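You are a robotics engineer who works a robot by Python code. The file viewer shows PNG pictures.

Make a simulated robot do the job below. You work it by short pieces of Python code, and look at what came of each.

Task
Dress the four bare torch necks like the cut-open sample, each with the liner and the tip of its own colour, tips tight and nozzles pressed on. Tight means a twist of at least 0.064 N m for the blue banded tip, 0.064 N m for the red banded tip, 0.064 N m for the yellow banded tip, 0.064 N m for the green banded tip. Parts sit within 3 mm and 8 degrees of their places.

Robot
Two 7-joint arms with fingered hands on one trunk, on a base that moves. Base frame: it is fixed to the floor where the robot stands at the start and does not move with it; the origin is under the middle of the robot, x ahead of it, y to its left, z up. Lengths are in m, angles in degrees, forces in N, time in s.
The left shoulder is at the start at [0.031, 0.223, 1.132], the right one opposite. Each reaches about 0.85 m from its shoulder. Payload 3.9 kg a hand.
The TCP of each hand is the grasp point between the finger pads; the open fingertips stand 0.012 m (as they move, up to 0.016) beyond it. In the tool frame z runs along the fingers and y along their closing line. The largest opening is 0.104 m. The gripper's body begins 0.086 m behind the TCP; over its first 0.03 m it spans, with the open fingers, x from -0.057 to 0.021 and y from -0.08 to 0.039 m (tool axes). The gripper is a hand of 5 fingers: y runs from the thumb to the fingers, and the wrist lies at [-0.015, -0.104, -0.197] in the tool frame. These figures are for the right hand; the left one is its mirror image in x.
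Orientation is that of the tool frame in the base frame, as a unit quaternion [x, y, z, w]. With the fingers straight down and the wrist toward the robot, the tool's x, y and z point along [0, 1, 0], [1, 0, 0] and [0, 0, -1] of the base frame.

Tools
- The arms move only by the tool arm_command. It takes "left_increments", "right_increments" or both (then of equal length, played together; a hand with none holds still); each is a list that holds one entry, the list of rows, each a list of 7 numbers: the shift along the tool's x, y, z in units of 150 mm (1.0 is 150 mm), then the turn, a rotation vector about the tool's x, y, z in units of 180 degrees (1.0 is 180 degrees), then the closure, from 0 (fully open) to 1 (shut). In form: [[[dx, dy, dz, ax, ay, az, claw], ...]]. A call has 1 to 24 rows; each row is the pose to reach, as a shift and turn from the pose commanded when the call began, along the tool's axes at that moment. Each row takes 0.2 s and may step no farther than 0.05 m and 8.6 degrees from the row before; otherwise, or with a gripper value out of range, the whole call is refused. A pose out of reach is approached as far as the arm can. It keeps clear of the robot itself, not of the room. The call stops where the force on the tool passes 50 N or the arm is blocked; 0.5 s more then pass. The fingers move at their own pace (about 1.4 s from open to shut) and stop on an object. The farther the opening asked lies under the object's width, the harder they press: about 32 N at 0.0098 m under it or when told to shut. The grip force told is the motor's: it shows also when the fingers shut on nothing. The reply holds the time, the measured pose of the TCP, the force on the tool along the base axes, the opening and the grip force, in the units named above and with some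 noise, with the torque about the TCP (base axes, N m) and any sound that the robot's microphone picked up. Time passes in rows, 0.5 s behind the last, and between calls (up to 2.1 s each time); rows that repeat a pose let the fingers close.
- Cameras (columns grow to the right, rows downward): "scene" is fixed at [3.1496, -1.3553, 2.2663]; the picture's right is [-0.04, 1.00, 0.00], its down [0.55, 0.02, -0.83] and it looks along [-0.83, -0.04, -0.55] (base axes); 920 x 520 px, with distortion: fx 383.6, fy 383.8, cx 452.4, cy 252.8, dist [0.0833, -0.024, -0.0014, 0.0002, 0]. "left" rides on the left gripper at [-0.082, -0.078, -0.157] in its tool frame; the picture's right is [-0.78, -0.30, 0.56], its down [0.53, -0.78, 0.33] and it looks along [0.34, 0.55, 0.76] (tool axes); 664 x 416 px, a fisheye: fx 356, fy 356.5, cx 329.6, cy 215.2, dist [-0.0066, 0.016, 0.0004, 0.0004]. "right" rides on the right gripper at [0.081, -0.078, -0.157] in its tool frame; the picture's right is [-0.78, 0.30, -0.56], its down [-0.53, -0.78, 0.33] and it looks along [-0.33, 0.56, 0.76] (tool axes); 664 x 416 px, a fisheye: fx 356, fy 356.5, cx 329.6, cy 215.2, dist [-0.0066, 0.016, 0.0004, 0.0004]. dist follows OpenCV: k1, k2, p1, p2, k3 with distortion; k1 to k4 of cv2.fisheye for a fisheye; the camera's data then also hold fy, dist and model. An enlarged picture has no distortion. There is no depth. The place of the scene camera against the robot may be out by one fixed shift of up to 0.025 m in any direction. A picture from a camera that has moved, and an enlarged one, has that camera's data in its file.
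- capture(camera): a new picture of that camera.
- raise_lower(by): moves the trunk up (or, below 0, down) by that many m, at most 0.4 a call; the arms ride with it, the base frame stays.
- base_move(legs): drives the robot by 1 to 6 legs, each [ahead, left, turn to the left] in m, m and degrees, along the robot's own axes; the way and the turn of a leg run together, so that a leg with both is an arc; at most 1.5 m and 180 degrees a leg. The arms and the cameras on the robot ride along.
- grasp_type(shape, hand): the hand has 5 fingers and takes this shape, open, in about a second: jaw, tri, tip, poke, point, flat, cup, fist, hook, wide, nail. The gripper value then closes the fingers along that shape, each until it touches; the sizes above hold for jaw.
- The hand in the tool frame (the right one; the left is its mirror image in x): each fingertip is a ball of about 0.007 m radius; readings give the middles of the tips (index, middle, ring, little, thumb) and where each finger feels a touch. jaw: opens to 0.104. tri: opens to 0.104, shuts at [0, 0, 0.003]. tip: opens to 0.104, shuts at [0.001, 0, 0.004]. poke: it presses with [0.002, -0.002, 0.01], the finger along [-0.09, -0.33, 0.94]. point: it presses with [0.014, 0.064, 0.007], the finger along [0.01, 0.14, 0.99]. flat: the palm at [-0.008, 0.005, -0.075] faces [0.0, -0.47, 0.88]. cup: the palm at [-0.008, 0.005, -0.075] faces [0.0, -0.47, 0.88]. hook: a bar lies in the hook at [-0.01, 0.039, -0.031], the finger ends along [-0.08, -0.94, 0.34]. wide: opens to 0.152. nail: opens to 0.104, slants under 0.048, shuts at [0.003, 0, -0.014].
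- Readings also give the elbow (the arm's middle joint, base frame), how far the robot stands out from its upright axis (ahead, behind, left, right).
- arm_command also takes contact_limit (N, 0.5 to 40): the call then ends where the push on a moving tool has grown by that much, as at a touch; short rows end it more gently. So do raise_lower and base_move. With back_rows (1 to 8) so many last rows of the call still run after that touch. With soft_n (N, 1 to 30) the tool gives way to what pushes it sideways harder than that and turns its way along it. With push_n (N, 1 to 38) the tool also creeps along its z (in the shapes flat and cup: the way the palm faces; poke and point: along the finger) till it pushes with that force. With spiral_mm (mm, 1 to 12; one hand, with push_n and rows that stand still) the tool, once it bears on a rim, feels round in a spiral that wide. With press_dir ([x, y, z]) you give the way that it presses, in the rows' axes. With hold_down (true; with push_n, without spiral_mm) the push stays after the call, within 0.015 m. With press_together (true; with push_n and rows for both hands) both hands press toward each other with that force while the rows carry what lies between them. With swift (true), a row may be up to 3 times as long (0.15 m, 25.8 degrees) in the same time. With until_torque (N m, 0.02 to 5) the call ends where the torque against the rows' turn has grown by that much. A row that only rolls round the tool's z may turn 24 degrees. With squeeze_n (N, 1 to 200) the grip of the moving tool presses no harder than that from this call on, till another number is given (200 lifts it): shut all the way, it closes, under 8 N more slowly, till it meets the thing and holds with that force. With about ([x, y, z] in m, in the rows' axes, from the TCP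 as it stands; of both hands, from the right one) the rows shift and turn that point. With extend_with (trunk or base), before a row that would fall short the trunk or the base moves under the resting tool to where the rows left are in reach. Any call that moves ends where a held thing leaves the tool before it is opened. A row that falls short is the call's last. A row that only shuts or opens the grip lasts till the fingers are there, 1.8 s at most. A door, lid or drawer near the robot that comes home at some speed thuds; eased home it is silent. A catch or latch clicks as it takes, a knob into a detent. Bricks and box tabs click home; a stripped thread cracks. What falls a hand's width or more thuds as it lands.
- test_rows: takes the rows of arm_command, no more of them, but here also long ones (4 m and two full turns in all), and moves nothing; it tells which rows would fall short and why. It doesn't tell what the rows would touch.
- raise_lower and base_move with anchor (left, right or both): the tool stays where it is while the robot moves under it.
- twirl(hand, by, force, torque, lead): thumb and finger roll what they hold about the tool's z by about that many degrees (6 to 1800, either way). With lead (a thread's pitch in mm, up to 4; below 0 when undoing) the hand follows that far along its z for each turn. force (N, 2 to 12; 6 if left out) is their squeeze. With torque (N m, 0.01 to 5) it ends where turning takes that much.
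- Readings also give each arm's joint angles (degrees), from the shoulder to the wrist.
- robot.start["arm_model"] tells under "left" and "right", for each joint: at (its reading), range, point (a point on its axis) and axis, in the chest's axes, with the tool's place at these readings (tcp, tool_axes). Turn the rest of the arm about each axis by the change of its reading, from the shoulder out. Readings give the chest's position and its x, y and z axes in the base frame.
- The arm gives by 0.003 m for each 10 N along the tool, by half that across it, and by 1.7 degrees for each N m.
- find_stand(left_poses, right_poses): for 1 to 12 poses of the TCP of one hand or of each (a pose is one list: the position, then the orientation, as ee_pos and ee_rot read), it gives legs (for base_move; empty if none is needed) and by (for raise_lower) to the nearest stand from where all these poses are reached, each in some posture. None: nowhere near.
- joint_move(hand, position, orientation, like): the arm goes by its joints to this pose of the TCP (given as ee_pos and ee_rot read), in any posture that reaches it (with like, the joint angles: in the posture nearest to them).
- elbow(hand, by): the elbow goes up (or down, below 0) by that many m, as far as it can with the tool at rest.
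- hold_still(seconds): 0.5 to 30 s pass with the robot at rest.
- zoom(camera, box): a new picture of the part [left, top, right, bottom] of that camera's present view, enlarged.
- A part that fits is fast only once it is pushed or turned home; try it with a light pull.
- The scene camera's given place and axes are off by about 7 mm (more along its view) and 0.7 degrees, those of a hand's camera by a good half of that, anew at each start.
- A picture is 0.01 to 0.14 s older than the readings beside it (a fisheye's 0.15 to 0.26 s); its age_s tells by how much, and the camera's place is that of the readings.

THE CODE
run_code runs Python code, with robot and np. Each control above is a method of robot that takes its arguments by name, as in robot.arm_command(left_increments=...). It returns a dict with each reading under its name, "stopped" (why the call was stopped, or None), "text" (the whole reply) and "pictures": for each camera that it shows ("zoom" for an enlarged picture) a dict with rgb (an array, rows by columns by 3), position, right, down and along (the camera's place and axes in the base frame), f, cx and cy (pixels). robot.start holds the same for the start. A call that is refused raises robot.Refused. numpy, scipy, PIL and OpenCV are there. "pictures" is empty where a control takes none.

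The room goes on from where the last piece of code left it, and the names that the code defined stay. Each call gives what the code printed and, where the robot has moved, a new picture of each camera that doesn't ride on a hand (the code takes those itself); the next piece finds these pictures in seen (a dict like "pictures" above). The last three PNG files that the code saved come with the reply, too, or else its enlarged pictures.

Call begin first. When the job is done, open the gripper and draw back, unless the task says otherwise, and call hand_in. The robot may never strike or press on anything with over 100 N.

Request:
begin()

```text
The code runs in /workdir/runs/start0.
time: 0.0
left_ee_pos: [0.5002, -0.0562, 1.1626]
left_ee_rot: [0.707, 0.707, 0.0, -0.001]
left_ft_force: [0.0, 0.6, 0.6]
left_wrist_torque: [0.02, -0.01, 0.01]
left_width: 0.1038
left_finger_force: 0.0
left_shape: jaw
left_fingertips: [[-0.0062, 0.0577, 0.0036], [0.0111, 0.0585, 0.0037], [0.0281, 0.0593, 0.0001], [0.0428, 0.0563, -0.019], [0.0008, -0.0577, 0.0011]]
left_joint angles: [108.4, 3.5, -65.2, 81.5, 62.8, -107.6, 68.7]
left_elbow: [0.3479, 0.2249, 1.2183]
right_ee_pos: [0.3151, -0.3865, 1.1755]
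right_ee_rot: [0.707, 0.707, 0.0, 0.0]
right_ft_force: [-0.5, 0.2, 0.4]
right_wrist_torque: [0.06, -0.04, -0.05]
right_width: 0.1033
right_finger_force: 0.0
right_shape: jaw
right_fingertips: [[0.0062, 0.0577, 0.0029], [-0.0106, 0.0595, 0.0041], [-0.0277, 0.0591, 0.0002], [-0.0429, 0.0572, -0.0189], [0.0003, -0.0592, 0.0017]]
right_joint angles: [12.3, 94.6, 43.4, 120.3, 100.8, -100.3, 34.0]
right_elbow: [0.0395, -0.546, 1.1748]
trunk travel left (down, up): [-0.25, 0.141]
robot x, y, heading: [0.0006, -0.001, -0.1]
stands out: [0.577, 0.394, 0.293, 0.62]
chest position: [-0.0082, -0.0031, 1.134]
chest axes: [[0.9973, 0.0002, -0.0737], [0.0, 1.0, 0.0022], [0.0737, -0.0022, 0.9973]]
at 0 s; pictures: scene
```

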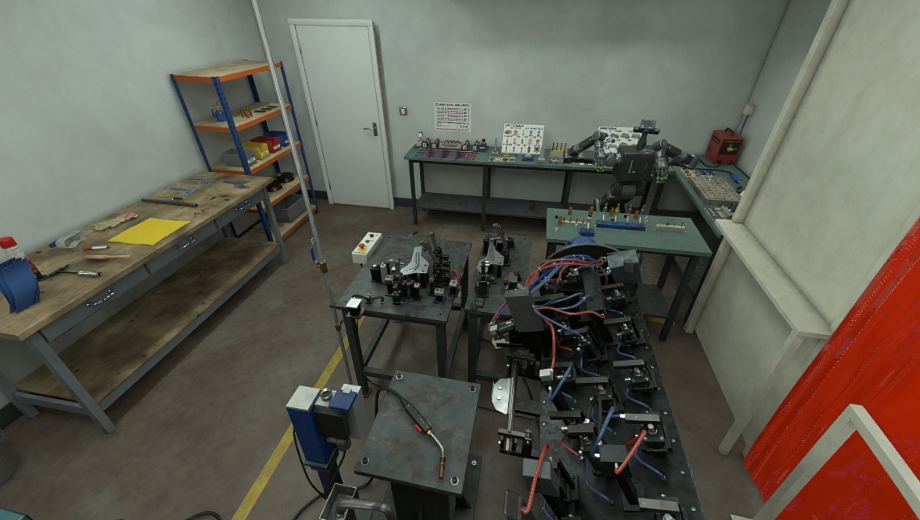

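```python
from PIL import Image
import cv2, json
print(robot.start.keys())
print(robot.start['arm_model'])
def save(p,name,scale=1):
    im=Image.fromarray(p['rgb'])
    if scale!=1: im=im.resize((int(im.width*scale),int(im.height*scale)),Image.LANCZOS)
    im.save(name)
z=robot.zoom(camera='scene',box=[540,170,720,272]); print(z['text']); save(z['pictures']['zoom'],'z.png')
for c in ['left','right']:
    r=robot.capture(camera=c); p=r['pictures'][c]; save(p,c+'.png',1.5); print({k:v for k,v in p.items() if k!='rgb'})
```

```text
dict_keys(['stopped', 'text', 'time', 'left_ee_pos', 'left_ee_rot', 'left_ft_force', 'left_wrist_torque', 'left_width', 'left_finger_force', 'left_shape', 'left_fingertips', 'left_joint angles', 'left_elbow', 'right_ee_pos', 'right_ee_rot', 'right_ft_force', 'right_wrist_torque', 'right_width', 'right_finger_force', 'right_shape', 'right_fingertips', 'right_joint angles', 'right_elbow', 'trunk travel left (down, up)', 'robot x, y, heading', 'stands out', 'chest position', 'chest axes', 'pictures', 'arm_model'])
{'left': {'at': [108.4, 3.55, -65.24, 81.45, 62.77, -107.6, 68.65], 'range': [[-66.0, 170.0], [-23.0, 147.0], [-147.0, 147.0], [2.0, 144.0], [-164.0, 164.0], [-115.0, 115.0], [-172.0, 172.0]], 'point': [[0.0393, 0.156, 0.0002], [0.0393, 0.2255, 0.0001], [0.1323, 0.2317, 0.0311], [0.3479, 0.2279, 0.1118], [0.3729, 0.146, 0.1612], [0.3857, -0.0362, 0.2557], [0.4219, -0.0363, 0.2143]], 'axis': [[-0.0002, -1.0, 0.0022], [-0.3162, 0.0021, 0.9487], [-0.9469, -0.0624, -0.3155], [0.3117, -0.4199, -0.8524], [-0.0623, 0.8861, -0.4593], [-0.7004, -0.3667, -0.6123], [-0.6589, 0.0024, 0.7523]], 'slides': [False, False, False, False, False, False, False], 'tcp': [0.5044, -0.0518, 0.0667], 'tool_axes': [[-0.0005, 1.0, -0.0037], [0.9973, 0.0008, 0.0735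], [0.0735, -0.0036, -0.9973]]}, 'right': {'at': [12.25, 94.64, 43.4, 120.32, 100.84, -100.31, 33.99], 'range': [[-66.0, 170.0], [-23.0, 147.0], [-147.0, 147.0], [2.0, 144.0], [-164.0, 164.0], [-115.0, 115.0], [-172.0, 172.0]], 'point': [[0.0392, -0.1511, 0.0009], [0.0392, -0.2206, 0.0011], [0.0375, -0.3185, 0.009], [0.0448, -0.5459, 0.0441], [0.0982, -0.509, 0.1187], [0.2001, -0.3954, 0.2565], [0.2363, -0.3956, 0.2151]], 'axis': [[-0.0002, -1.0, 0.0022], [-0.9771, -0.0003, -0.2129], [-0.0174, -0.9965, 0.0812], [-0.8255, 0.0601, 0.5612], [0.4957, 0.5526, 0.67], [0.4203, -0.8278, 0.3717], [0.659, -0.0031, -0.7521]], 'slides': [False, False, False, False, False, False, False], 'tcp': [0.3188, -0.3812, 0.0674], 'tool_axes': [[0.0001, 1.0, -0.004], [0.9973, 0.0002, 0.0736], [0.0736, -0.004, -0.9973]]}}
5.12 times; it has an f, cx and cy of its own
{'position': array([ 0.4217, -0.1371,  1.3216]), 'right': array([-0.296 , -0.7757, -0.5573]), 'down': array([-0.7778,  0.5344, -0.3308]), 'along': array([ 0.5545,  0.3356, -0.7616]), 'f': 356.0, 'cx': 329.6, 'cy': 215.2, 'fy': 356.5, 'dist': array([-0.0066,  0.016 ,  0.0004,  0.0004]), 'model': 'fisheye', 'age_s': 0.199}
{'position': array([ 0.2382, -0.3067,  1.3314]), 'right': array([ 0.2956, -0.7766,  0.5564]), 'down': array([-0.7769, -0.5344, -0.3332]), 'along': array([ 0.556 , -0.3337, -0.7612]), 'f': 356.0, 'cx': 329.6, 'cy': 215.2, 'fy': 356.5, 'dist': array([-0.0066,  0.016 ,  0.0004,  0.0004]), 'model': 'fisheye', 'age_s': 0.239}
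at 0 s; pictures: z.png, left.png, right.png
```

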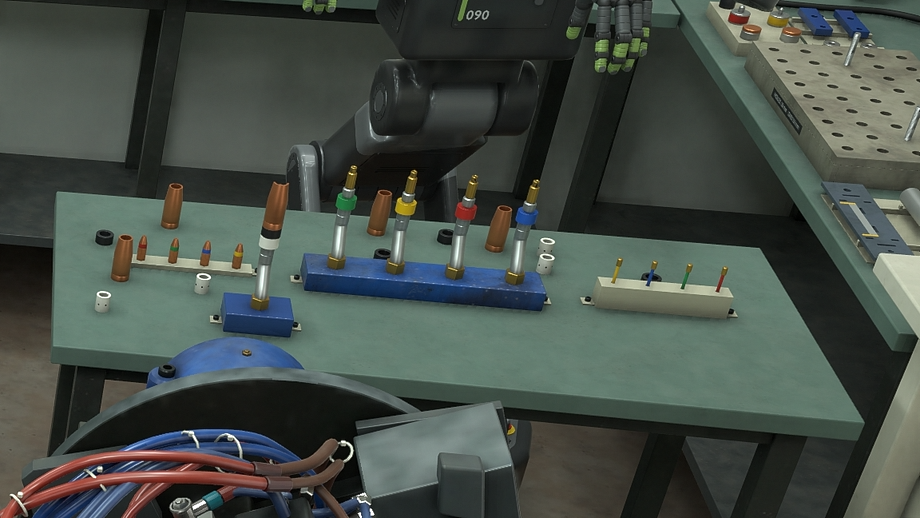

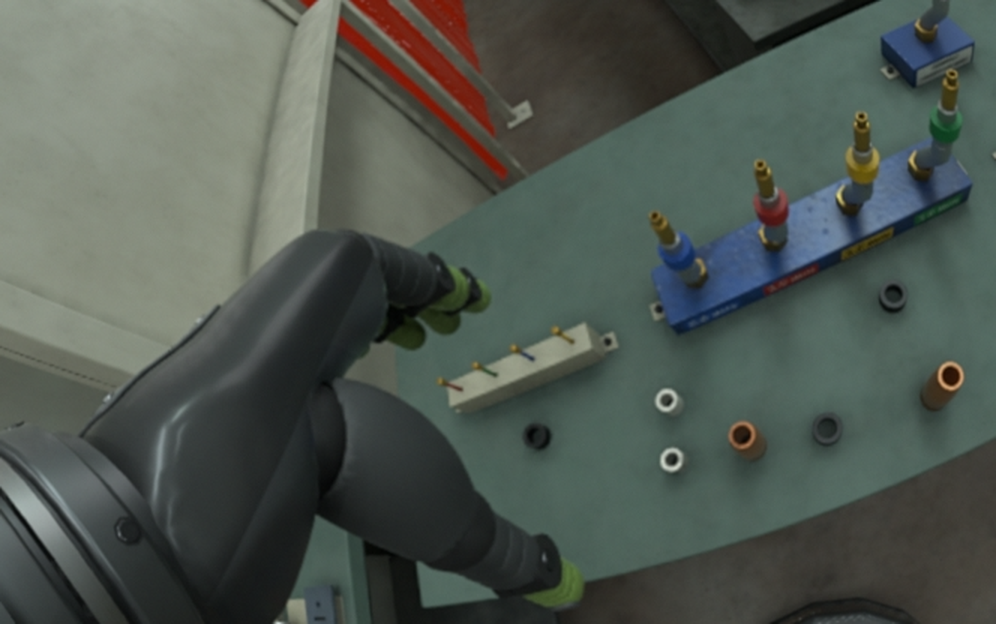

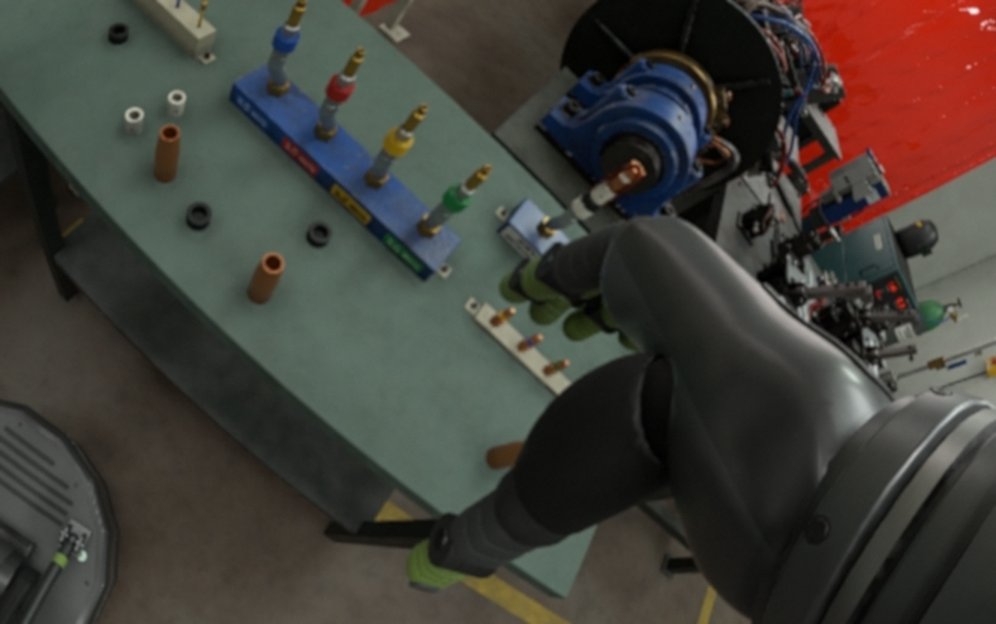

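```python
z=robot.zoom(camera='right',box=[330,80,470,180]); print(z['text']); save(z['pictures']['zoom'],'z1.png'); print({k:v for k,v in z['pictures']['zoom'].items() if k!='rgb'}, z['pictures']['zoom']['rgb'].shape)
z=robot.zoom(camera='scene',box=[550,198,620,242]); print(z['text']); save(z['pictures']['zoom'],'z2.png')
z=robot.zoom(camera='left',box=[420,0,664,230]); print(z['text']); save(z['pictures']['zoom'],'z3.png')
```

```text
4.26 times; it has an f, cx and cy of its own
{'position': array([ 0.2382, -0.3067,  1.3314]), 'right': array([ 0.2956, -0.7766,  0.5564]), 'down': array([-0.7769, -0.5344, -0.3332]), 'along': array([ 0.556 , -0.3337, -0.7612]), 'f': 1516.5, 'cx': -2.2, 'cy': 727.5, 'age_s': 0.239} (664, 664, 3)
11.82 times; it has an f, cx and cy of its own
1.35 times; it has an f, cx and cy of its own
at 0 s; pictures: z1.png, z2.png, z3.png
```

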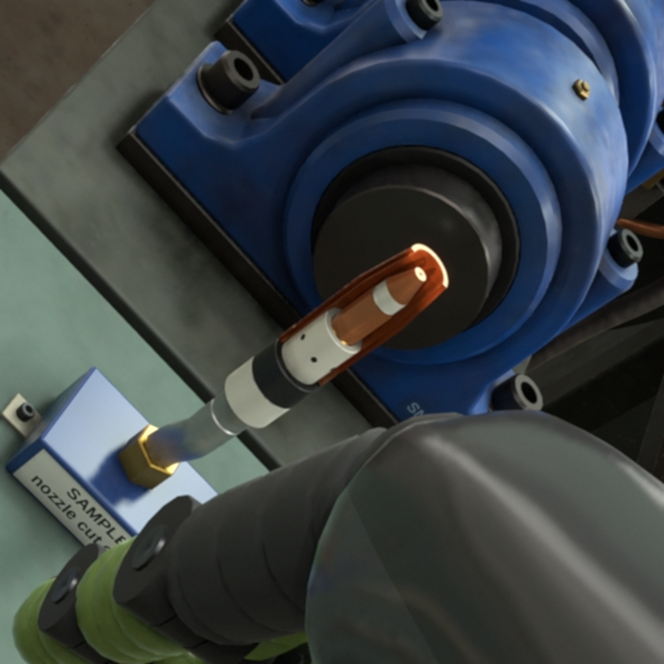

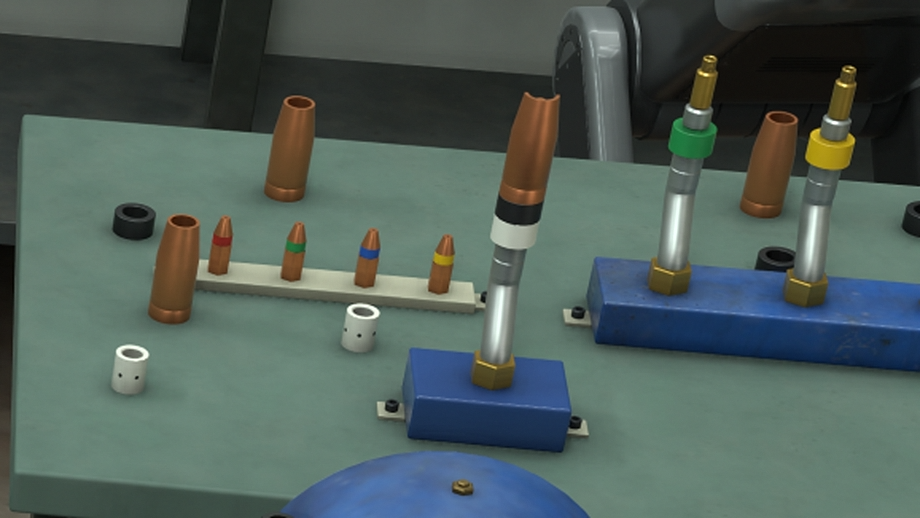

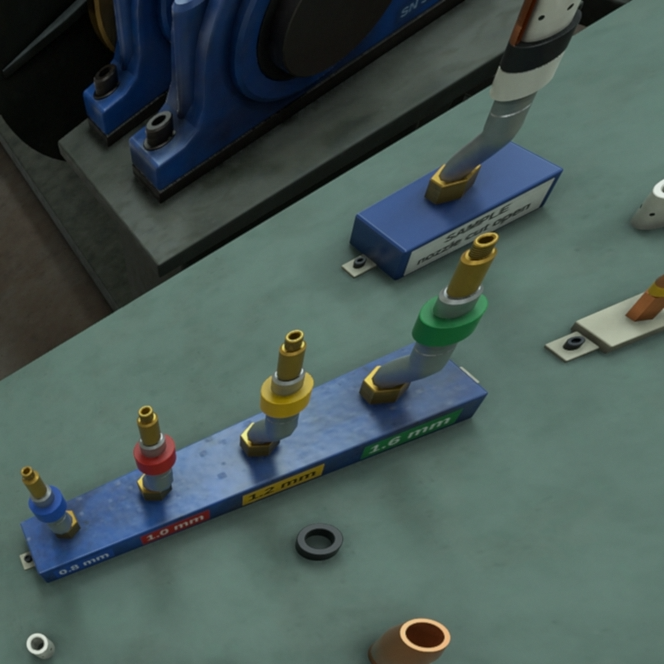

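```python
from scipy.spatial.transform import Rotation as Rot
from scipy.optimize import least_squares
from PIL import ImageDraw
np.set_printoptions(precision=4,suppress=True,linewidth=150)
def cam_R(p): return np.array([p['right'],p['down'],p['along']],float).T
def ray(p,uv):
    u,v=uv
    x=(u-p['cx'])/p['f']; y=(v-p['cy'])/p.get('fy',p['f'])
    if p.get('model')=='fisheye':
        td=np.hypot(x,y); k=p['dist']; t=td
        for _ in range(20): t=td/(1+k[0]*t**2+k[1]*t**4+k[2]*t**6+k[3]*t**8)
        d=np.array([x/td*np.sin(t),y/td*np.sin(t),np.cos(t)])
    elif 'dist' in p and p['dist'] is not None:
        K=np.array([[p['f'],0,p['cx']],[0,p.get('fy',p['f']),p['cy']],[0,0,1]])
        q=cv2.undistortPoints(np.array([[[u,v]]],float),K,np.array(p['dist']))[0,0]; d=np.array([q[0],q[1],1])
    else: d=np.array([x,y,1.])
    d=cam_R(p)@d; return np.array(p['position'],float), d/np.linalg.norm(d)
def proj(p,X):
    c=np.linalg.solve(cam_R(p),np.array(X,float)-p['position'])
    if p.get('model')=='fisheye':
        r=np.hypot(c[0],c[1]); t=np.arctan2(r,c[2]); k=p['dist']; td=t*(1+k[0]*t**2+k[1]*t**4+k[2]*t**6+k[3]*t**8)
        return np.array([p['cx']+p['f']*td*c[0]/r,p['cy']+p['fy']*td*c[1]/r])
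    x,y=c[0]/c[2],c[1]/c[2]
    if 'dist' in p and p['dist'] is not None:
        k1,k2,p1,p2,k3=p['dist']; r2=x*x+y*y; s=1+k1*r2+k2*r2**2+k3*r2**3
        x,y=x*s+2*p1*x*y+p2*(r2+2*x*x), y*s+p1*(r2+2*y*y)+2*p2*x*y
    return np.array([p['cx']+p['f']*x,p['cy']+p.get('fy',p['f'])*y])
def tri(*obs):
    A=np.zeros((3,3));b=np.zeros(3);R=[]
    for p,uv in obs:
        o,d=ray(p,uv);M=np.eye(3)-np.outer(d,d);A+=M;b+=M@o;R.append((o,M))
    X=np.linalg.solve(A,b); return X,[round(float(np.linalg.norm(M@(X-o))),4) for o,M in R]
def onz(p,uv,z):
    o,d=ray(p,uv); return o+d*(z-o[2])/d[2]
L0=robot.capture(camera='left')['pictures']['left']; R0=robot.capture(camera='right')['pictures']['right']
s=1.5
for n,a,b in [('blue',(656,214),(300,3)),('red',(760,164),(360,50)),('yellow',(861,118),(422,106)),('green',(951,74),(487,168)),('noz1',(742,434),(170,132)),('noz2',(950,375),(273,262)),('ring',(827,427),(198,212)),('ring2',(893,295),(319,231)),('ring3',(537,434),(118,31)),('d1',(667,399),(177,97)),('d2',(672,459),(134,114))]:
    print(n,tri((L0,np.array(a)/s),(R0,np.array(b)/s)))
z=robot.zoom(camera='left',box=[280,200,420,290]); save(z['pictures']['zoom'],'z1.png')
z=robot.zoom(camera='right',box=[305,190,385,270]); save(z['pictures']['zoom'],'z2.png')
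z=robot.zoom(camera='scene',box=[630,200,700,240]); save(z['pictures']['zoom'],'z3.png')
```

```text
blue (array([ 0.6422, -0.146 ,  1.017 ]), [0.0007, 0.0007])
red (array([ 0.6235, -0.2246,  1.0244]), [0.0017, 0.0017])
yellow (array([ 0.6063, -0.3015,  1.0271]), [0.0018, 0.0018])
green (array([ 0.5929, -0.3802,  1.0268]), [0.0011, 0.0011])
noz1 (array([ 0.5055, -0.1175,  0.9202]), [0.004, 0.004])
noz2 (array([ 0.4554, -0.2729,  0.9224]), [0.0031, 0.0031])
ring (array([ 0.4823, -0.1787,  0.8704]), [0.0031, 0.0031])
ring2 (array([ 0.543 , -0.2892,  0.8694]), [0.0029, 0.0029])
ring3 (array([0.6148, 0.061 , 0.8646]), [0.0037, 0.0037])
d1 (array([ 0.5756, -0.0716,  0.876 ]), [0.0039, 0.0039])
d2 (array([ 0.5253, -0.0535,  0.8794]), [0.0043, 0.0043])
at 0 s; pictures: z1.png, z2.png, z3.png
```

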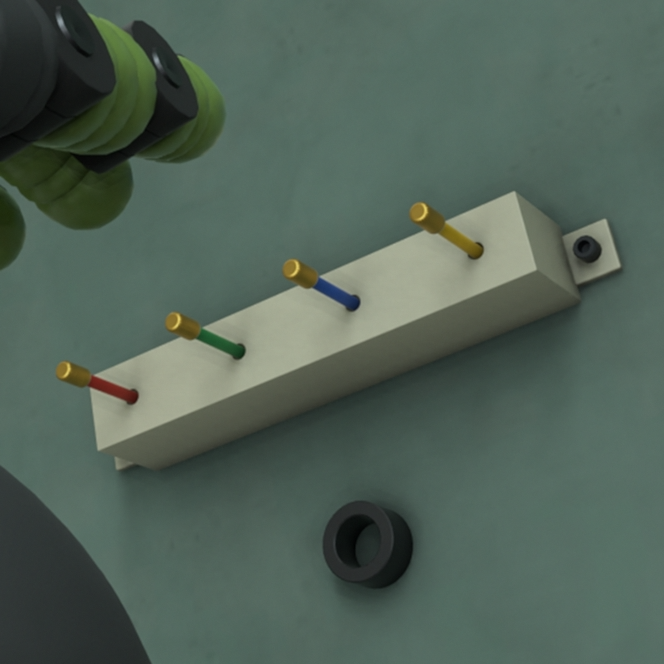

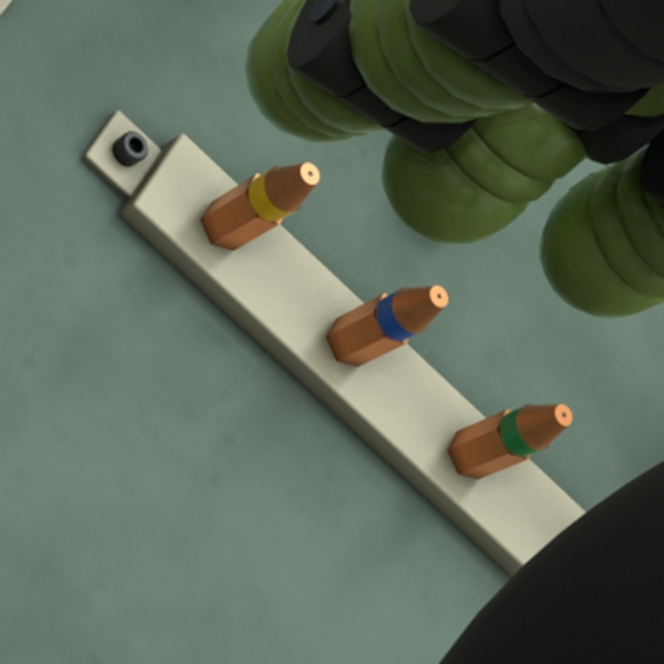

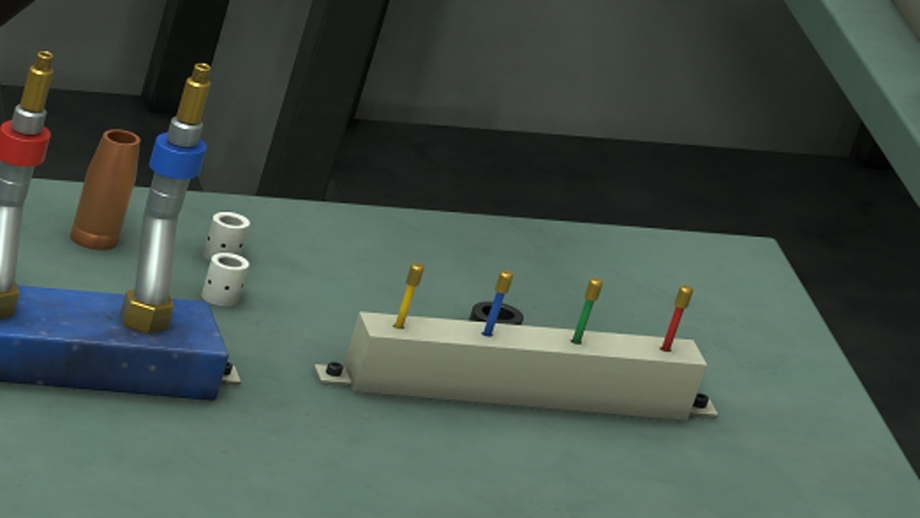

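```python
import time
for i in range(4):
    r=robot.hold_still(seconds=0.5)
    print(r['left_ee_pos'],r['left_ee_rot'],r['right_ee_pos'],r['right_ee_rot'],r['robot x, y, heading'],r['right_ft_force'])
    p=robot.capture(camera='right'); q=p['pictures']['right']; print('   ',q['position'],q['along'],q['right'], list(p.keys()))
print(r['text'])
S0=robot.start['pictures']['scene']; print({k:v for k,v in S0.items() if k!='rgb'})
z=robot.zoom(camera='scene',box=[540,170,720,272])['pictures']['zoom']
pts={'noz3':(172,224),'noz4':(121,276),'ring4':(104,240),'d3':(103,308),'d4':(202,289),'noz1':(494,247),'noz2':(376,231),'d1':(543,270),'d2':(546,254),'tipR':(141,262),'tipY':(236,272),'c1':(57,193),'c2':(51,349),'c3':(863,423),'c4':(759,248)}
for k,v in pts.items(): print(k,onz(z,v,0.856))
t=time.time(); z=robot.zoom(camera='left',box=[280,200,340,260])['pictures']['zoom']; print(time.time()-t, z['f'],z['rgb'].shape)
```

```text
[0.5, -0.0564, 1.1627] [0.707, 0.708, 0.0, -0.002] [0.3148, -0.3868, 1.1752] [0.707, 0.707, 0.0, -0.001] [0.0006, -0.001, -0.1] [0.3, 0.8, 0.2]
    [ 0.2368 -0.3056  1.332 ] [ 0.5554 -0.3333 -0.7618] [ 0.2966 -0.7765  0.5559] ['stopped', 'text', 'taken', 'pictures']
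[0.4999, -0.0565, 1.1627] [0.707, 0.707, 0.0, -0.002] [0.3148, -0.3868, 1.1752] [0.707, 0.707, 0.0, -0.001] [0.0006, -0.001, -0.1] [0.2, 0.8, -0.6]
    [ 0.2368 -0.3055  1.3321] [ 0.5554 -0.3334 -0.7618] [ 0.2966 -0.7765  0.556 ] ['stopped', 'text', 'taken', 'pictures']
[0.4999, -0.0565, 1.1626] [0.707, 0.707, 0.0, -0.002] [0.3148, -0.3868, 1.1753] [0.707, 0.707, 0.0, -0.001] [0.0006, -0.001, -0.1] [-1.7, -0.4, 0.0]
    [ 0.2368 -0.3055  1.3321] [ 0.5554 -0.3335 -0.7618] [ 0.2966 -0.7764  0.5561] ['stopped', 'text', 'taken', 'pictures']
[0.4999, -0.0565, 1.1626] [0.707, 0.707, 0.0, -0.002] [0.3148, -0.3868, 1.1753] [0.707, 0.707, 0.0, -0.001] [0.0006, -0.001, -0.1] [0.5, -0.2, 0.3]
    [ 0.2368 -0.3055  1.3321] [ 0.5553 -0.3336 -0.7618] [ 0.2966 -0.7764  0.5561] ['stopped', 'text', 'taken', 'pictures']
time: 2.0
left_ee_pos: [0.4999, -0.0565, 1.1626]
left_ee_rot: [0.707, 0.707, 0.0, -0.002]
left_ft_force: [-0.7, 0.4, -0.1]
left_mean force: [-0.11, 0.44, -0.06]
left_wrist_torque: [0.01, 0.03, 0.02]
left_width: 0.1038
left_finger_force: 0.0
left_shape: jaw
left_fingertips: [[-0.0062, 0.0577, 0.0036], [0.0111, 0.0585, 0.0037], [0.0281, 0.0593, 0.0001], [0.0428, 0.0563, -0.019], [0.0008, -0.0577, 0.0011]]
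left_joint angles: [108.4, 3.5, -65.2, 81.4, 62.8, -107.7, 68.6]
left_elbow: [0.3479, 0.2249, 1.2183]
right_ee_pos: [0.3148, -0.3868, 1.1753]
right_ee_rot: [0.707, 0.707, 0.0, -0.001]
right_ft_force: [0.5, -0.2, 0.3]
right_mean force: [0.17, -0.32, 0.19]
right_wrist_torque: [0.02, -0.03, -0.01]
right_width: 0.1033
right_finger_force: 0.0
right_shape: jaw
right_fingertips: [[0.0062, 0.0577, 0.0029], [-0.0106, 0.0595, 0.0041], [-0.0277, 0.0591, 0.0002], [-0.0429, 0.0572, -0.0189], [0.0003, -0.0592, 0.0017]]
right_joint angles: [12.3, 94.5, 43.4, 120.3, 100.8, -100.4, 34.0]
right_elbow: [0.0381, -0.5502, 1.1714]
trunk travel left (down, up): [-0.25, 0.141]
robot x, y, heading: [0.0006, -0.001, -0.1]
stands out: [0.576, 0.394, 0.292, 0.62]
chest position: [-0.0082, -0.0031, 1.134]
chest axes: [[0.9973, 0.0002, -0.0737], [0.0, 1.0, 0.0022], [0.0737, -0.0022, 0.9973]]
{'position': array([ 3.1496, -1.3553,  2.2663]), 'right': array([-0.0449,  0.999 ,  0.    ]), 'down': array([ 0.5521,  0.0248, -0.8334]), 'along': array([-0.8326, -0.0374, -0.5527]), 'f': 383.6, 'cx': 452.4, 'cy': 252.8, 'fy': 383.8, 'dist': array([ 0.0833, -0.024 , -0.0014,  0.0002,  0.    ]), 'model': 'radial', 'age_s': 0.037}
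noz3 [ 0.4438 -0.5633  0.856 ]
noz4 [ 0.6106 -0.6714  0.856 ]
ring4 [ 0.5003 -0.6764  0.856 ]
d3 [ 0.7051 -0.7142  0.856 ]
d4 [ 0.6439 -0.5616  0.856 ]
noz1 [ 0.4963 -0.0965  0.856 ]
noz2 [ 0.4528 -0.2582  0.856 ]
d1 [ 0.5647 -0.0489  0.856 ]
d2 [ 0.5149 -0.0266  0.856 ]
tipR [ 0.5668 -0.634   0.856 ]
tipY [ 0.591  -0.5007  0.856 ]
c1 [ 0.347  -0.7225  0.856 ]
c2 [ 0.8208 -0.8056  0.856 ]
c3 [0.9586 0.2173 0.856 ]
c4 [0.4817 0.2988 0.856 ]
0.9601926803588867 2477.0 (664, 664, 3)
at 2 s; pictures: scene, 021_zoom.png, 022_zoom.png
```

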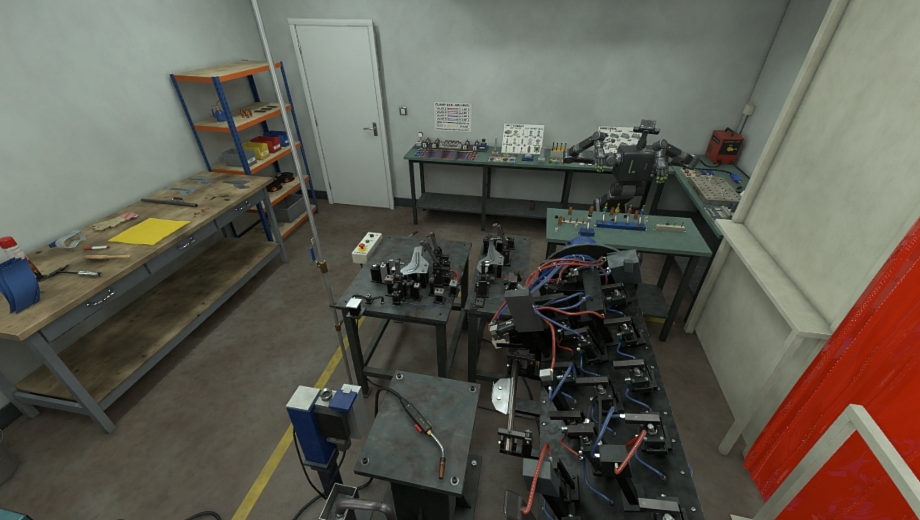

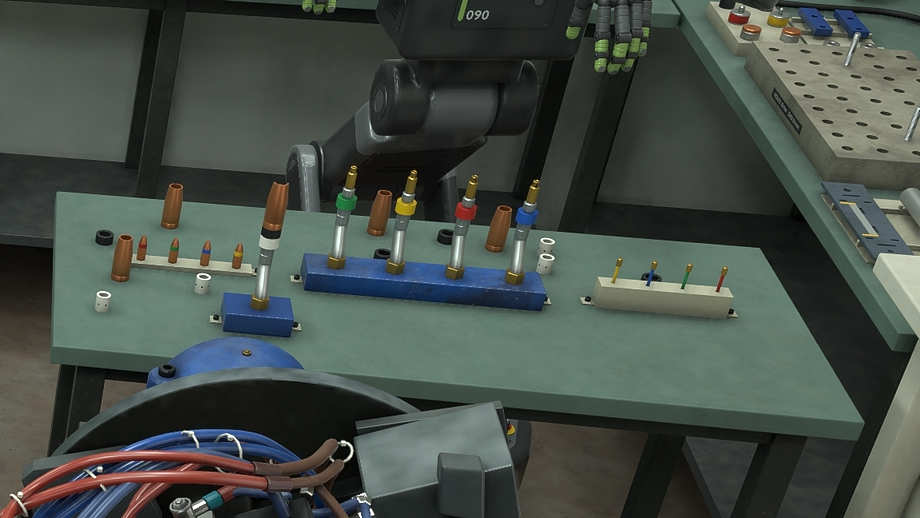

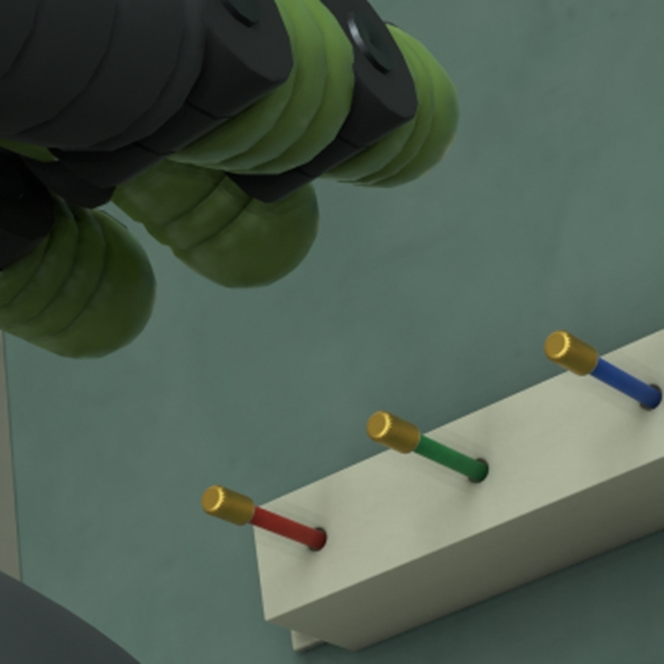

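```python
def Rdown(yaw=0):
    R=np.array([[0,1,0],[1,0,0],[0,0,-1.]]).T
    return Rot.from_euler('z',yaw,degrees=True).as_matrix()@R
def Q(R): return [float(v) for v in Rot.from_matrix(R).as_quat()]
def P(p,yaw=0): return [float(v) for v in p]+Q(Rdown(yaw))
r=robot.find_stand(left_poses=[P((0.72,0.13,0.93),-10),P((0.72,0.13,1.0),-10),P((0.64,-0.146,1.12),-20),P((0.593,-0.38,1.12),-40),P((0.5,-0.117,0.87),-10)],
 right_poses=[P((0.705,-0.73,0.87),-20),P((0.64,-0.146,1.12),10),P((0.593,-0.38,1.12),0),P((0.455,-0.273,0.87),0),P((0.44,-0.58,0.9),-10)])
print(r['text'])
print(onz(R0,(115/1.5,540/1.5),0.25),onz(R0,(60/1.5,430/1.5),0.25),onz(L0,(850/1.5,598/1.5),0.25))
z=robot.zoom(camera='scene',box=[520,80,780,350]); save(z['pictures']['zoom'],'z1.png')
```

```text
legs: [[0.15, -0.225, 0.0]]
by: 0.1
[ 0.1437 -0.2313  0.25  ] [ 0.2634 -0.0391  0.25  ] [ 0.251  -0.1253  0.25  ]
at 2 s; pictures: scene, z1.png
```

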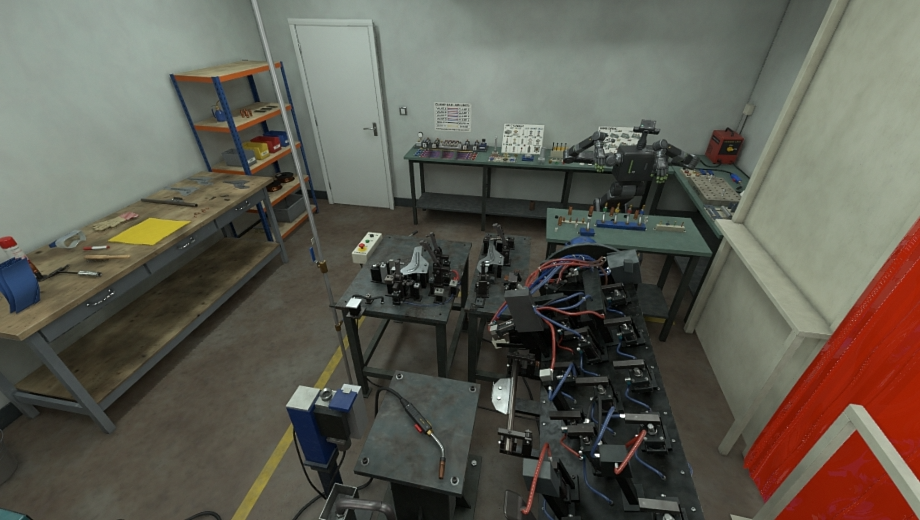

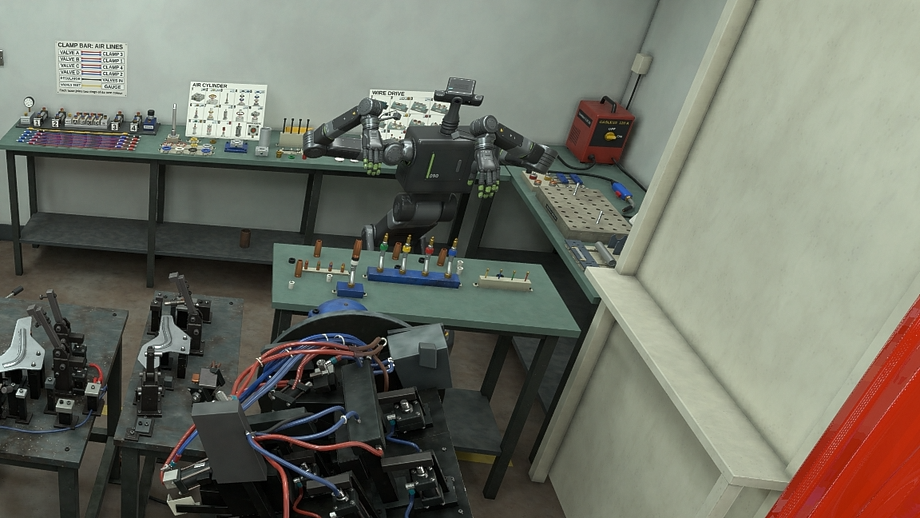

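```python
ST={'r':None}
def upd(r):
    if 'left_ee_pos' in r: ST['r']=r
    return r
r=upd(robot.raise_lower(by=0.07)); print(r['stopped'],r['left_ee_pos'],r['right_ee_pos'])
r=upd(robot.base_move(legs=[[0.0,-0.235,0],[0.0,0,-8],[0.08,0,0]])); print(r['text'])
for c in ['left','right']:
    p=robot.capture(camera=c)['pictures'][c]; save(p,c+'.png',1.5)
```

```text
None [0.5005, -0.0576, 1.2318] [0.3165, -0.3851, 1.2447]
time: 7.5
left_ee_pos: [0.5674, -0.369, 1.2327]
left_ee_rot: [0.753, 0.659, 0.001, -0.002]
left_ft_force: [0.0, -0.6, -0.7]
left_wrist_torque: [-0.01, 0.0, 0.02]
left_width: 0.1035
left_finger_force: 0.0
left_shape: jaw
left_fingertips: [[-0.0062, 0.0577, 0.0036], [0.0111, 0.0585, 0.0037], [0.0281, 0.0593, 0.0001], [0.0428, 0.0563, -0.019], [0.0008, -0.0577, 0.0011]]
left_joint angles: [96.2, -2.7, -51.4, 78.0, 45.7, -115.4, 58.8]
left_elbow: [0.4438, -0.1026, 1.2432]
right_ee_pos: [0.3409, -0.671, 1.245]
right_ee_rot: [0.753, 0.659, 0.0, -0.001]
right_ft_force: [-0.2, -0.1, 0.1]
right_wrist_torque: [-0.01, 0.01, 0.0]
right_width: 0.1038
right_finger_force: 0.0
right_shape: jaw
right_fingertips: [[0.0062, 0.0577, 0.0029], [-0.0106, 0.0595, 0.0041], [-0.0277, 0.0591, 0.0002], [-0.0429, 0.0572, -0.0189], [0.0003, -0.0592, 0.0017]]
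right_joint angles: [25.2, 101.3, 20.8, 118.8, 103.2, -91.2, 32.1]
right_elbow: [0.0098, -0.7848, 1.2778]
trunk travel left (down, up): [-0.318, 0.074]
robot x, y, heading: [0.079, -0.2491, -7.7]
stands out: [0.577, 0.357, 0.283, 0.619]
chest position: [0.0551, -0.2477, 1.2033]
chest axes: [[0.9909, -0.1326, -0.0215], [0.1327, 0.9912, 0.0024], [0.021, -0.0052, 0.9998]]
at 8 s; pictures: scene, left.png, right.png
```

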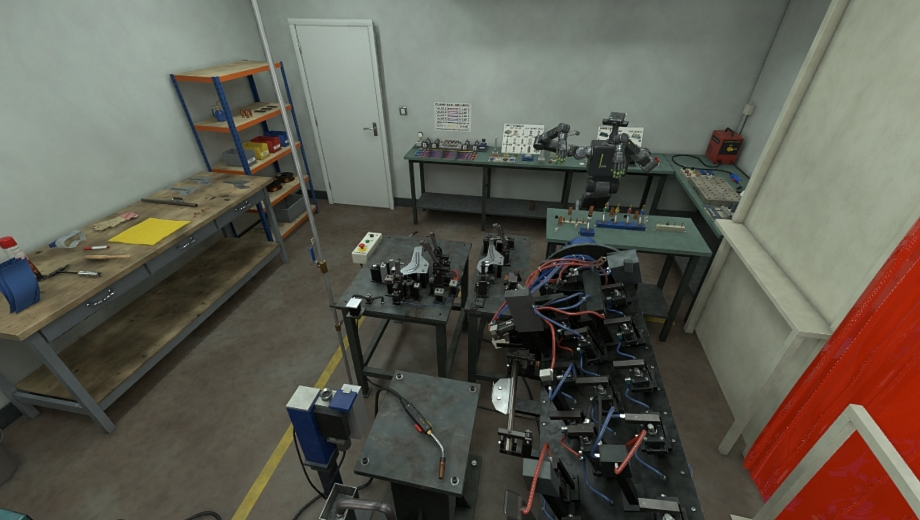

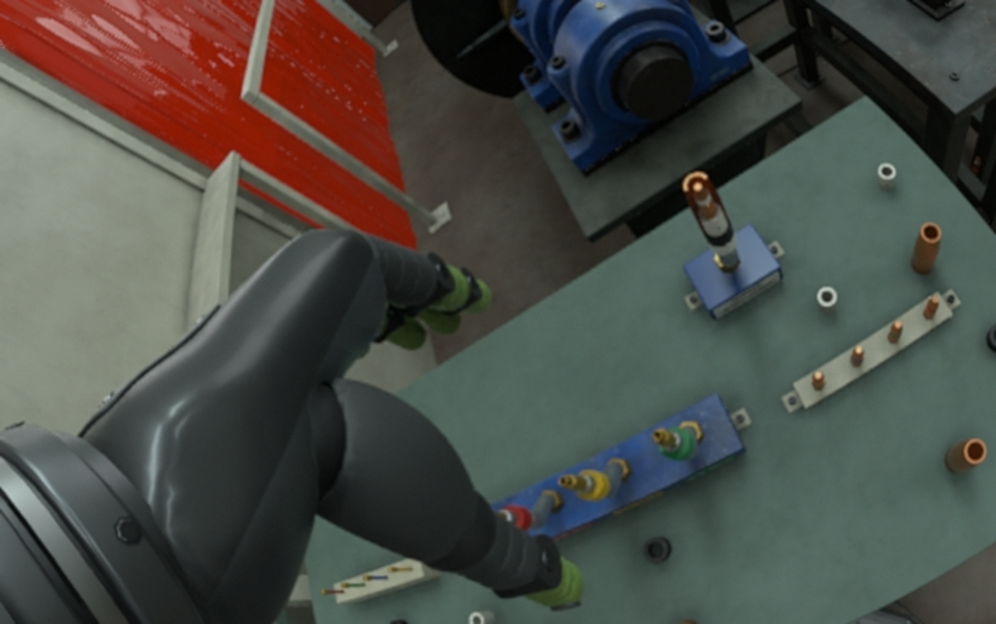

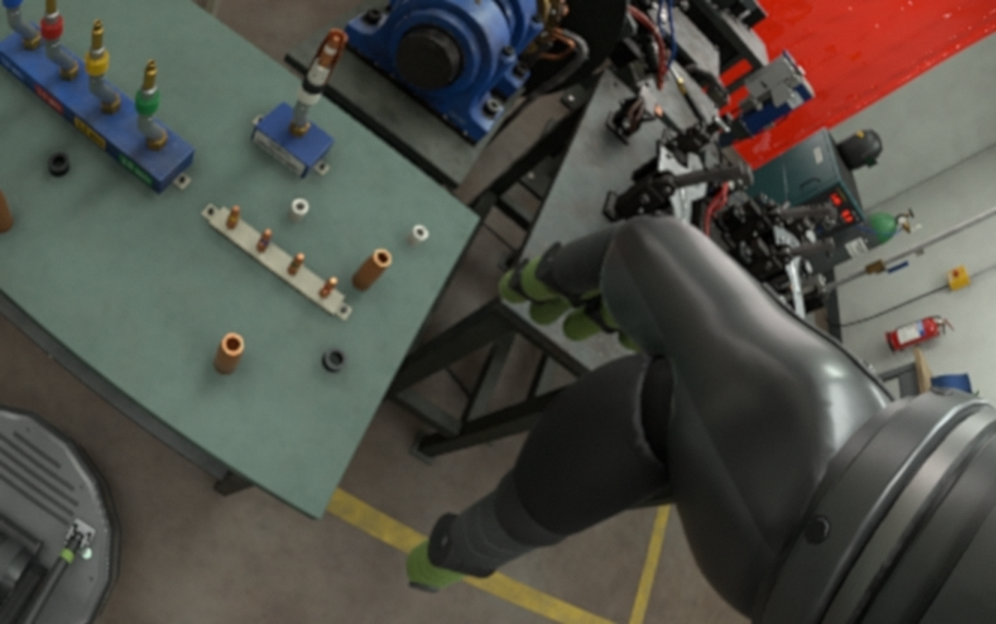

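```python
CAL={'left':np.zeros(6),'right':np.zeros(6),'scene':np.zeros(6)}
def corr(p,cam,c=None):
    c=CAL[cam] if c is None else c
    R=cam_R(p); U,_,Vt=np.linalg.svd(R); R=U@Vt
    R2=R@Rot.from_rotvec(c[3:]).as_matrix()
    q=dict(p); q['position']=np.array(p['position'])+R@c[:3]; q['right'],q['down'],q['along']=R2.T; q['cam']=cam
    return q
def cap(cam): return robot.capture(camera=cam)['pictures'][cam]
def rawzoom(cam,X,size,base=None):
    base=base or cap(cam); b=corr(base,cam)
    uv=proj(b,X); d=np.linalg.norm(np.array(X)-b['position']); h=max(b['f']*size/2/d*1.1,8)
    W,H=(920,520) if cam=='scene' else (664,416)
    if not(0<uv[0]<W and 0<uv[1]<H): return None
    box=[max(0,uv[0]-h),max(0,uv[1]-h),min(W,uv[0]+h),min(H,uv[1]+h)]
    z=robot.zoom(camera=cam,box=[int(round(v)) for v in box])['pictures']['zoom']; z['cam']=cam
    return z
def virt(z,X,size,n=500,up=(0,0,1)):
    # upright pinhole view centred on X, from a (corrected) zoom picture
    a=np.array(X,float)-z['position']; d=np.linalg.norm(a); a/=d
    rt=np.cross(a,up); rt/=np.linalg.norm(rt); dn=np.cross(a,rt); f=n*d/size
    v={'position':z['position'],'right':rt,'down':dn,'along':a,'f':f,'cx':(n-1)/2,'cy':(n-1)/2,'cam':z.get('cam')}
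    Kz=np.array([[z['f'],0,z['cx']],[0,z['f'],z['cy']],[0,0,1]]); Kv=np.array([[f,0,v['cx']],[0,f,v['cy']],[0,0,1]])
    Hm=Kz@cam_R(z).T@cam_R(v)@np.linalg.inv(Kv)
    v['rgb']=cv2.warpPerspective(np.ascontiguousarray(z['rgb']),Hm,(n,n),flags=cv2.INTER_CUBIC|cv2.WARP_INVERSE_MAP)
    return v
def look(cam,X,size,n=500,base=None):
    z=rawzoom(cam,X,size,base)
    if z is None: return None
    v=virt(corr(z,cam),X,size,n); v['raw']=z; return v
def montage(ims,name,cols=None,labels=None):
    ims=[i['rgb'] if isinstance(i,dict) else (np.zeros((10,10,3),np.uint8) if i is None else np.array(i)) for i in ims]
    cols=cols or len(ims); h=max(i.shape[0] for i in ims); w=max(i.shape[1] for i in ims); rows=-(-len(ims)//cols)
    M=np.zeros((rows*h,cols*w,3),np.uint8)
    for k,i in enumerate(ims):
        y,x=(k//cols)*h,(k%cols)*w; M[y:y+i.shape[0],x:x+i.shape[1]]=i
        if labels: cv2.putText(M,str(labels[k]),(x+3,y+13),cv2.FONT_HERSHEY_SIMPLEX,0.45,(255,255,0),1,cv2.LINE_AA)
    Image.fromarray(M).save(name)
def pose(h):
    r=ST['r']; return np.array(r[h+'_ee_pos'],float),Rot.from_quat(r[h+'_ee_rot']).as_matrix()
CL={'left':0.0,'right':0.0}
def mkrows(h,p,R,cl=None,step=0.03,astep=7,nmin=1):
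    p0,R0=pose(h); cl=CL[h] if cl is None else cl
    d=R0.T@(np.array(p)-p0); w=Rot.from_matrix(R0.T@R).as_rotvec() if R is not None else np.zeros(3)
    n=max(nmin,int(np.ceil(np.linalg.norm(d)/step)),int(np.ceil(np.degrees(np.linalg.norm(w))/astep)))
    return [[float(v) for v in list(d*k/n/0.15)+list(w*k/n/np.pi)+[cl]] for k in range(1,n+1)]
def cmd(h,rows,**kw):
    r=upd(robot.arm_command(**{h+'_increments':[rows]},**kw)); CL[h]=rows[-1][6]
    if r['stopped']: print('STOPPED',h,r['stopped'])
    return r
def goto(h,p,R=None,cl=None,step=0.03,astep=7,fix=0,hold=0,**kw):
    for it in range(10):
        rows=mkrows(h,p,R,cl,step,astep); last=len(rows)+hold<=24
        r=cmd(h,rows+[rows[-1]]*hold if last else rows[:24],**kw)
        if r['stopped'] or last: break
    for i in range(fix):
        if r['stopped']: break
        p1,R1=pose(h)
        if np.linalg.norm(p1-p)<0.00025 and (R is None or Rot.from_matrix(R1.T@R).magnitude()<0.004): break
        rows=mkrows(h,p,R,cl,step,astep); r=cmd(h,rows+[rows[-1]],**kw)
    return r
def test(h,p,R):
    rows=mkrows(h,p,R,step=0.06,astep=15)[-24:]
    return robot.test_rows(**{h+'_increments':[rows]})['text']
def show(h):
    r=ST['r']; print(h,'t',r['time'],'p',r[h+'_ee_pos'],'q',r[h+'_ee_rot'],'F',r.get(h+'_mean force',r[h+'_ft_force']),'T',r[h+'_wrist_torque'],'w',r[h+'_width'],'g',r[h+'_finger_force'],'J',r[h+'_joint angles'])
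L1=cap('left');R1=cap('right')
F={}
for n,a,b in [('green',(657,436),(151,64)),('sample',(696,180),(338,35)),('d3',(887,171),(421,231)),('d4',(827,295),(300,206)),('noz4',(932,231),(382,256)),('noz3',(975,450),(233,343)),('ring2',(657,547),(59,160)),('tipY',(819,377),(235,209)),('tipB',(858,351),(267,232)),('tipG',(898,325),(300,256)),('tipR',(936,299),(334,280))]:
    X,e=tri((L1,np.array(a)/1.5),(R1,np.array(b)/1.5)); F[n]=X; print(n,X,e)
F['ring4']=onz(R1,np.array((334,357))/1.5,0.868)
F.update(blue=np.array([0.6422,-0.146,1.02]),red=np.array([0.6235,-0.2246,1.024]),yellow=np.array([0.6063,-0.3015,1.027]),noz1=np.array([0.5055,-0.1175,0.92]),noz2=np.array([0.4554,-0.2729,0.922]),ring1=np.array([0.4823,-0.1787,0.87]),ring3=np.array([0.6148,0.061,0.866]),d1=np.array([0.5756,-0.0716,0.877]),d2=np.array([0.5253,-0.0535,0.879]))
for n,a in [('linY',(556,330)),('linB',(515,348)),('linG',(477,366)),('linR',(442,383))]: F[n]=onz(L0,np.array(a)/1.5,0.925); print(n,F[n])
v=[look('right',F[n]-[0,0,0.035],0.16,450,R1) for n in ['green','sample']]
montage(v,'z1.png')
```

```text
green [ 0.5943 -0.3817  1.0263] [0.0038, 0.0038]
sample [ 0.7136 -0.5203  1.0617] [0.0007, 0.0007]
d3 [ 0.6876 -0.723   0.8847] [0.0023, 0.0023]
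d4 [ 0.6373 -0.575   0.88  ] [0.0017, 0.0017]
noz4 [ 0.5962 -0.6795  0.9292] [0.0014, 0.0014]
noz3 [ 0.4368 -0.5751  0.9263] [0.0027, 0.0027]
ring2 [ 0.5463 -0.2964  0.874 ] [0.0028, 0.0028]
tipY [ 0.5777 -0.5128  0.9035] [0.0028, 0.0028]
tipB [ 0.5716 -0.5559  0.9025] [0.0027, 0.0027]
tipG [ 0.563  -0.5998  0.9048] [0.0024, 0.0024]
tipR [ 0.5548 -0.6438  0.907 ] [0.0024, 0.0024]
linY [ 0.665  -0.0163  0.925 ]
linB [0.6731 0.0272 0.925 ]
linG [0.6798 0.0711 0.925 ]
linR [0.6858 0.115  0.925 ]
at 8 s; pictures: z1.png
```

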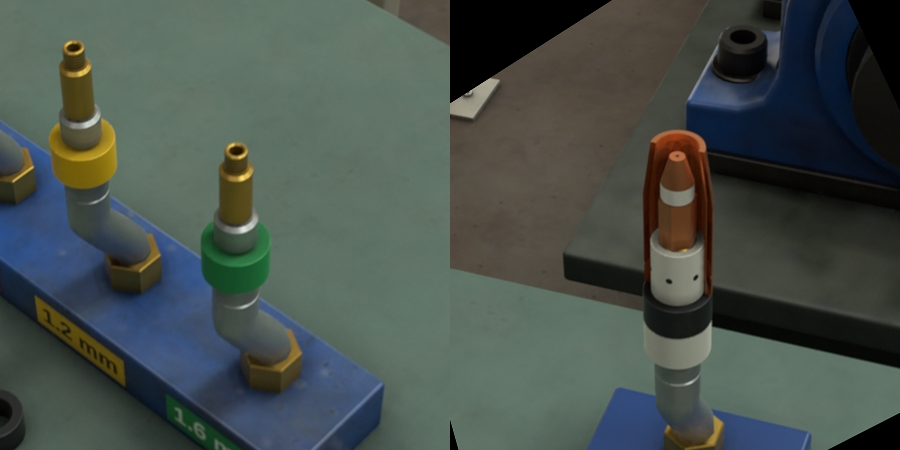

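```python
for h in ['left','right']:
    r=upd(robot.grasp_type(shape='tip',hand=h)); print(r[h+'_fingertips'],r[h+'_width'])
VIEWS={'left':[],'right':[]}
def gather(h,names,size=0.05):
    upd(robot.hold_still(seconds=0.6))
    b=cap(h); bc=corr(b,h); V={'base':b,'z':{},'pose':pose(h)}
    for n in names:
        uv=proj(bc,F[n]); d=F[n]-bc['position']
        ang=np.degrees(np.arccos(d@bc['along']/np.linalg.norm(d)))
        if 12<uv[0]<652 and 12<uv[1]<404 and ang<52 and np.linalg.norm(d)<0.6:
            V['z'][n]=rawzoom(h,F[n],size,b)
    VIEWS[h].append(V); return V
feat=['blue','red','yellow','green','noz1','noz2','noz3','noz4','d1','d2','d3','d4','ring1','ring2','ring3','ring4','tipY','tipB','tipG','tipR','linY','linB','linG','linR']
ims=[]
for p,yaw in [((0.56,-0.2,1.16),-10),((0.52,-0.02,1.13),-10),((0.58,0.16,1.10),-10)]:
    print(test('left',p,Rdown(yaw)))
    r=goto('left',p,Rdown(yaw)); show('left')
    V=gather('left',feat); print(list(V['z'])); ims.append(V['base'])
montage(ims,'z1.png',2)
```

```text
[[-0.0002, 0.059, 0.0013], [0.0088, -0.0035, -0.0415], [0.0258, -0.0085, -0.0493], [0.0373, -0.0095, -0.0544], [0.0008, -0.0577, 0.0011]] 0.098
[[0.0002, 0.0576, 0.0016], [-0.0083, -0.0033, -0.0418], [-0.0256, -0.0082, -0.0508], [-0.0368, -0.0097, -0.0547], [0.0003, -0.0592, 0.0017]] 0.098
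every row is in reach
left fingertips at the last pose, as now bent (base frame): [[0.617, -0.21, 1.159], [0.559, -0.19, 1.208], [0.557, -0.174, 1.216], [0.559, -0.162, 1.223], [0.501, -0.189, 1.159]]
left t 12.3 p [0.5608, -0.1978, 1.1593] q [0.766, 0.643, 0.001, 0.0] F [0.0, 0.5, 0.3] T [0.01, -0.01, 0.01] w 0.0979 g 0.1 J [95.5, 35.5, -66.2, 110.4, 66.7, -100.4, 65.1]
['blue', 'red', 'yellow', 'green', 'noz1', 'noz2', 'd1', 'd4', 'ring1', 'ring2', 'ring3', 'tipY', 'linY', 'linB', 'linG', 'linR']
every row is in reach
left fingertips at the last pose, as now bent (base frame): [[0.576, -0.032, 1.129], [0.518, -0.012, 1.178], [0.517, 0.004, 1.186], [0.518, 0.016, 1.193], [0.46, -0.011, 1.129]]
left t 18.4 p [0.5205, -0.0218, 1.1318] q [0.766, 0.643, -0.001, -0.001] F [-0.4, 0.7, 0.5] T [0.02, 0.02, 0.0] w 0.0979 g 0.1 J [84.5, 70.3, -57.6, 126.0, 74.8, -89.6, 49.8]
['blue', 'red', 'yellow', 'noz1', 'd1', 'd2', 'ring1', 'ring2', 'ring3', 'linY', 'linB', 'linG', 'linR']
every row is in reach
left fingertips at the last pose, as now bent (base frame): [[0.636, 0.15, 1.097], [0.577, 0.17, 1.146], [0.576, 0.186, 1.154], [0.577, 0.198, 1.16], [0.519, 0.17, 1.097]]
left t 24.1 p [0.5798, 0.1567, 1.0992] q [0.765, 0.644, 0.0, 0.002] F [-0.3, -0.3, 0.1] T [0.02, 0.0, -0.01] w 0.0979 g 0.0 J [74.0, 86.5, -57.0, 102.5, 83.8, -69.8, 14.2]
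['d1', 'd2', 'ring3', 'linY', 'linB', 'linG', 'linR']
at 26 s; pictures: scene, z1.png
```

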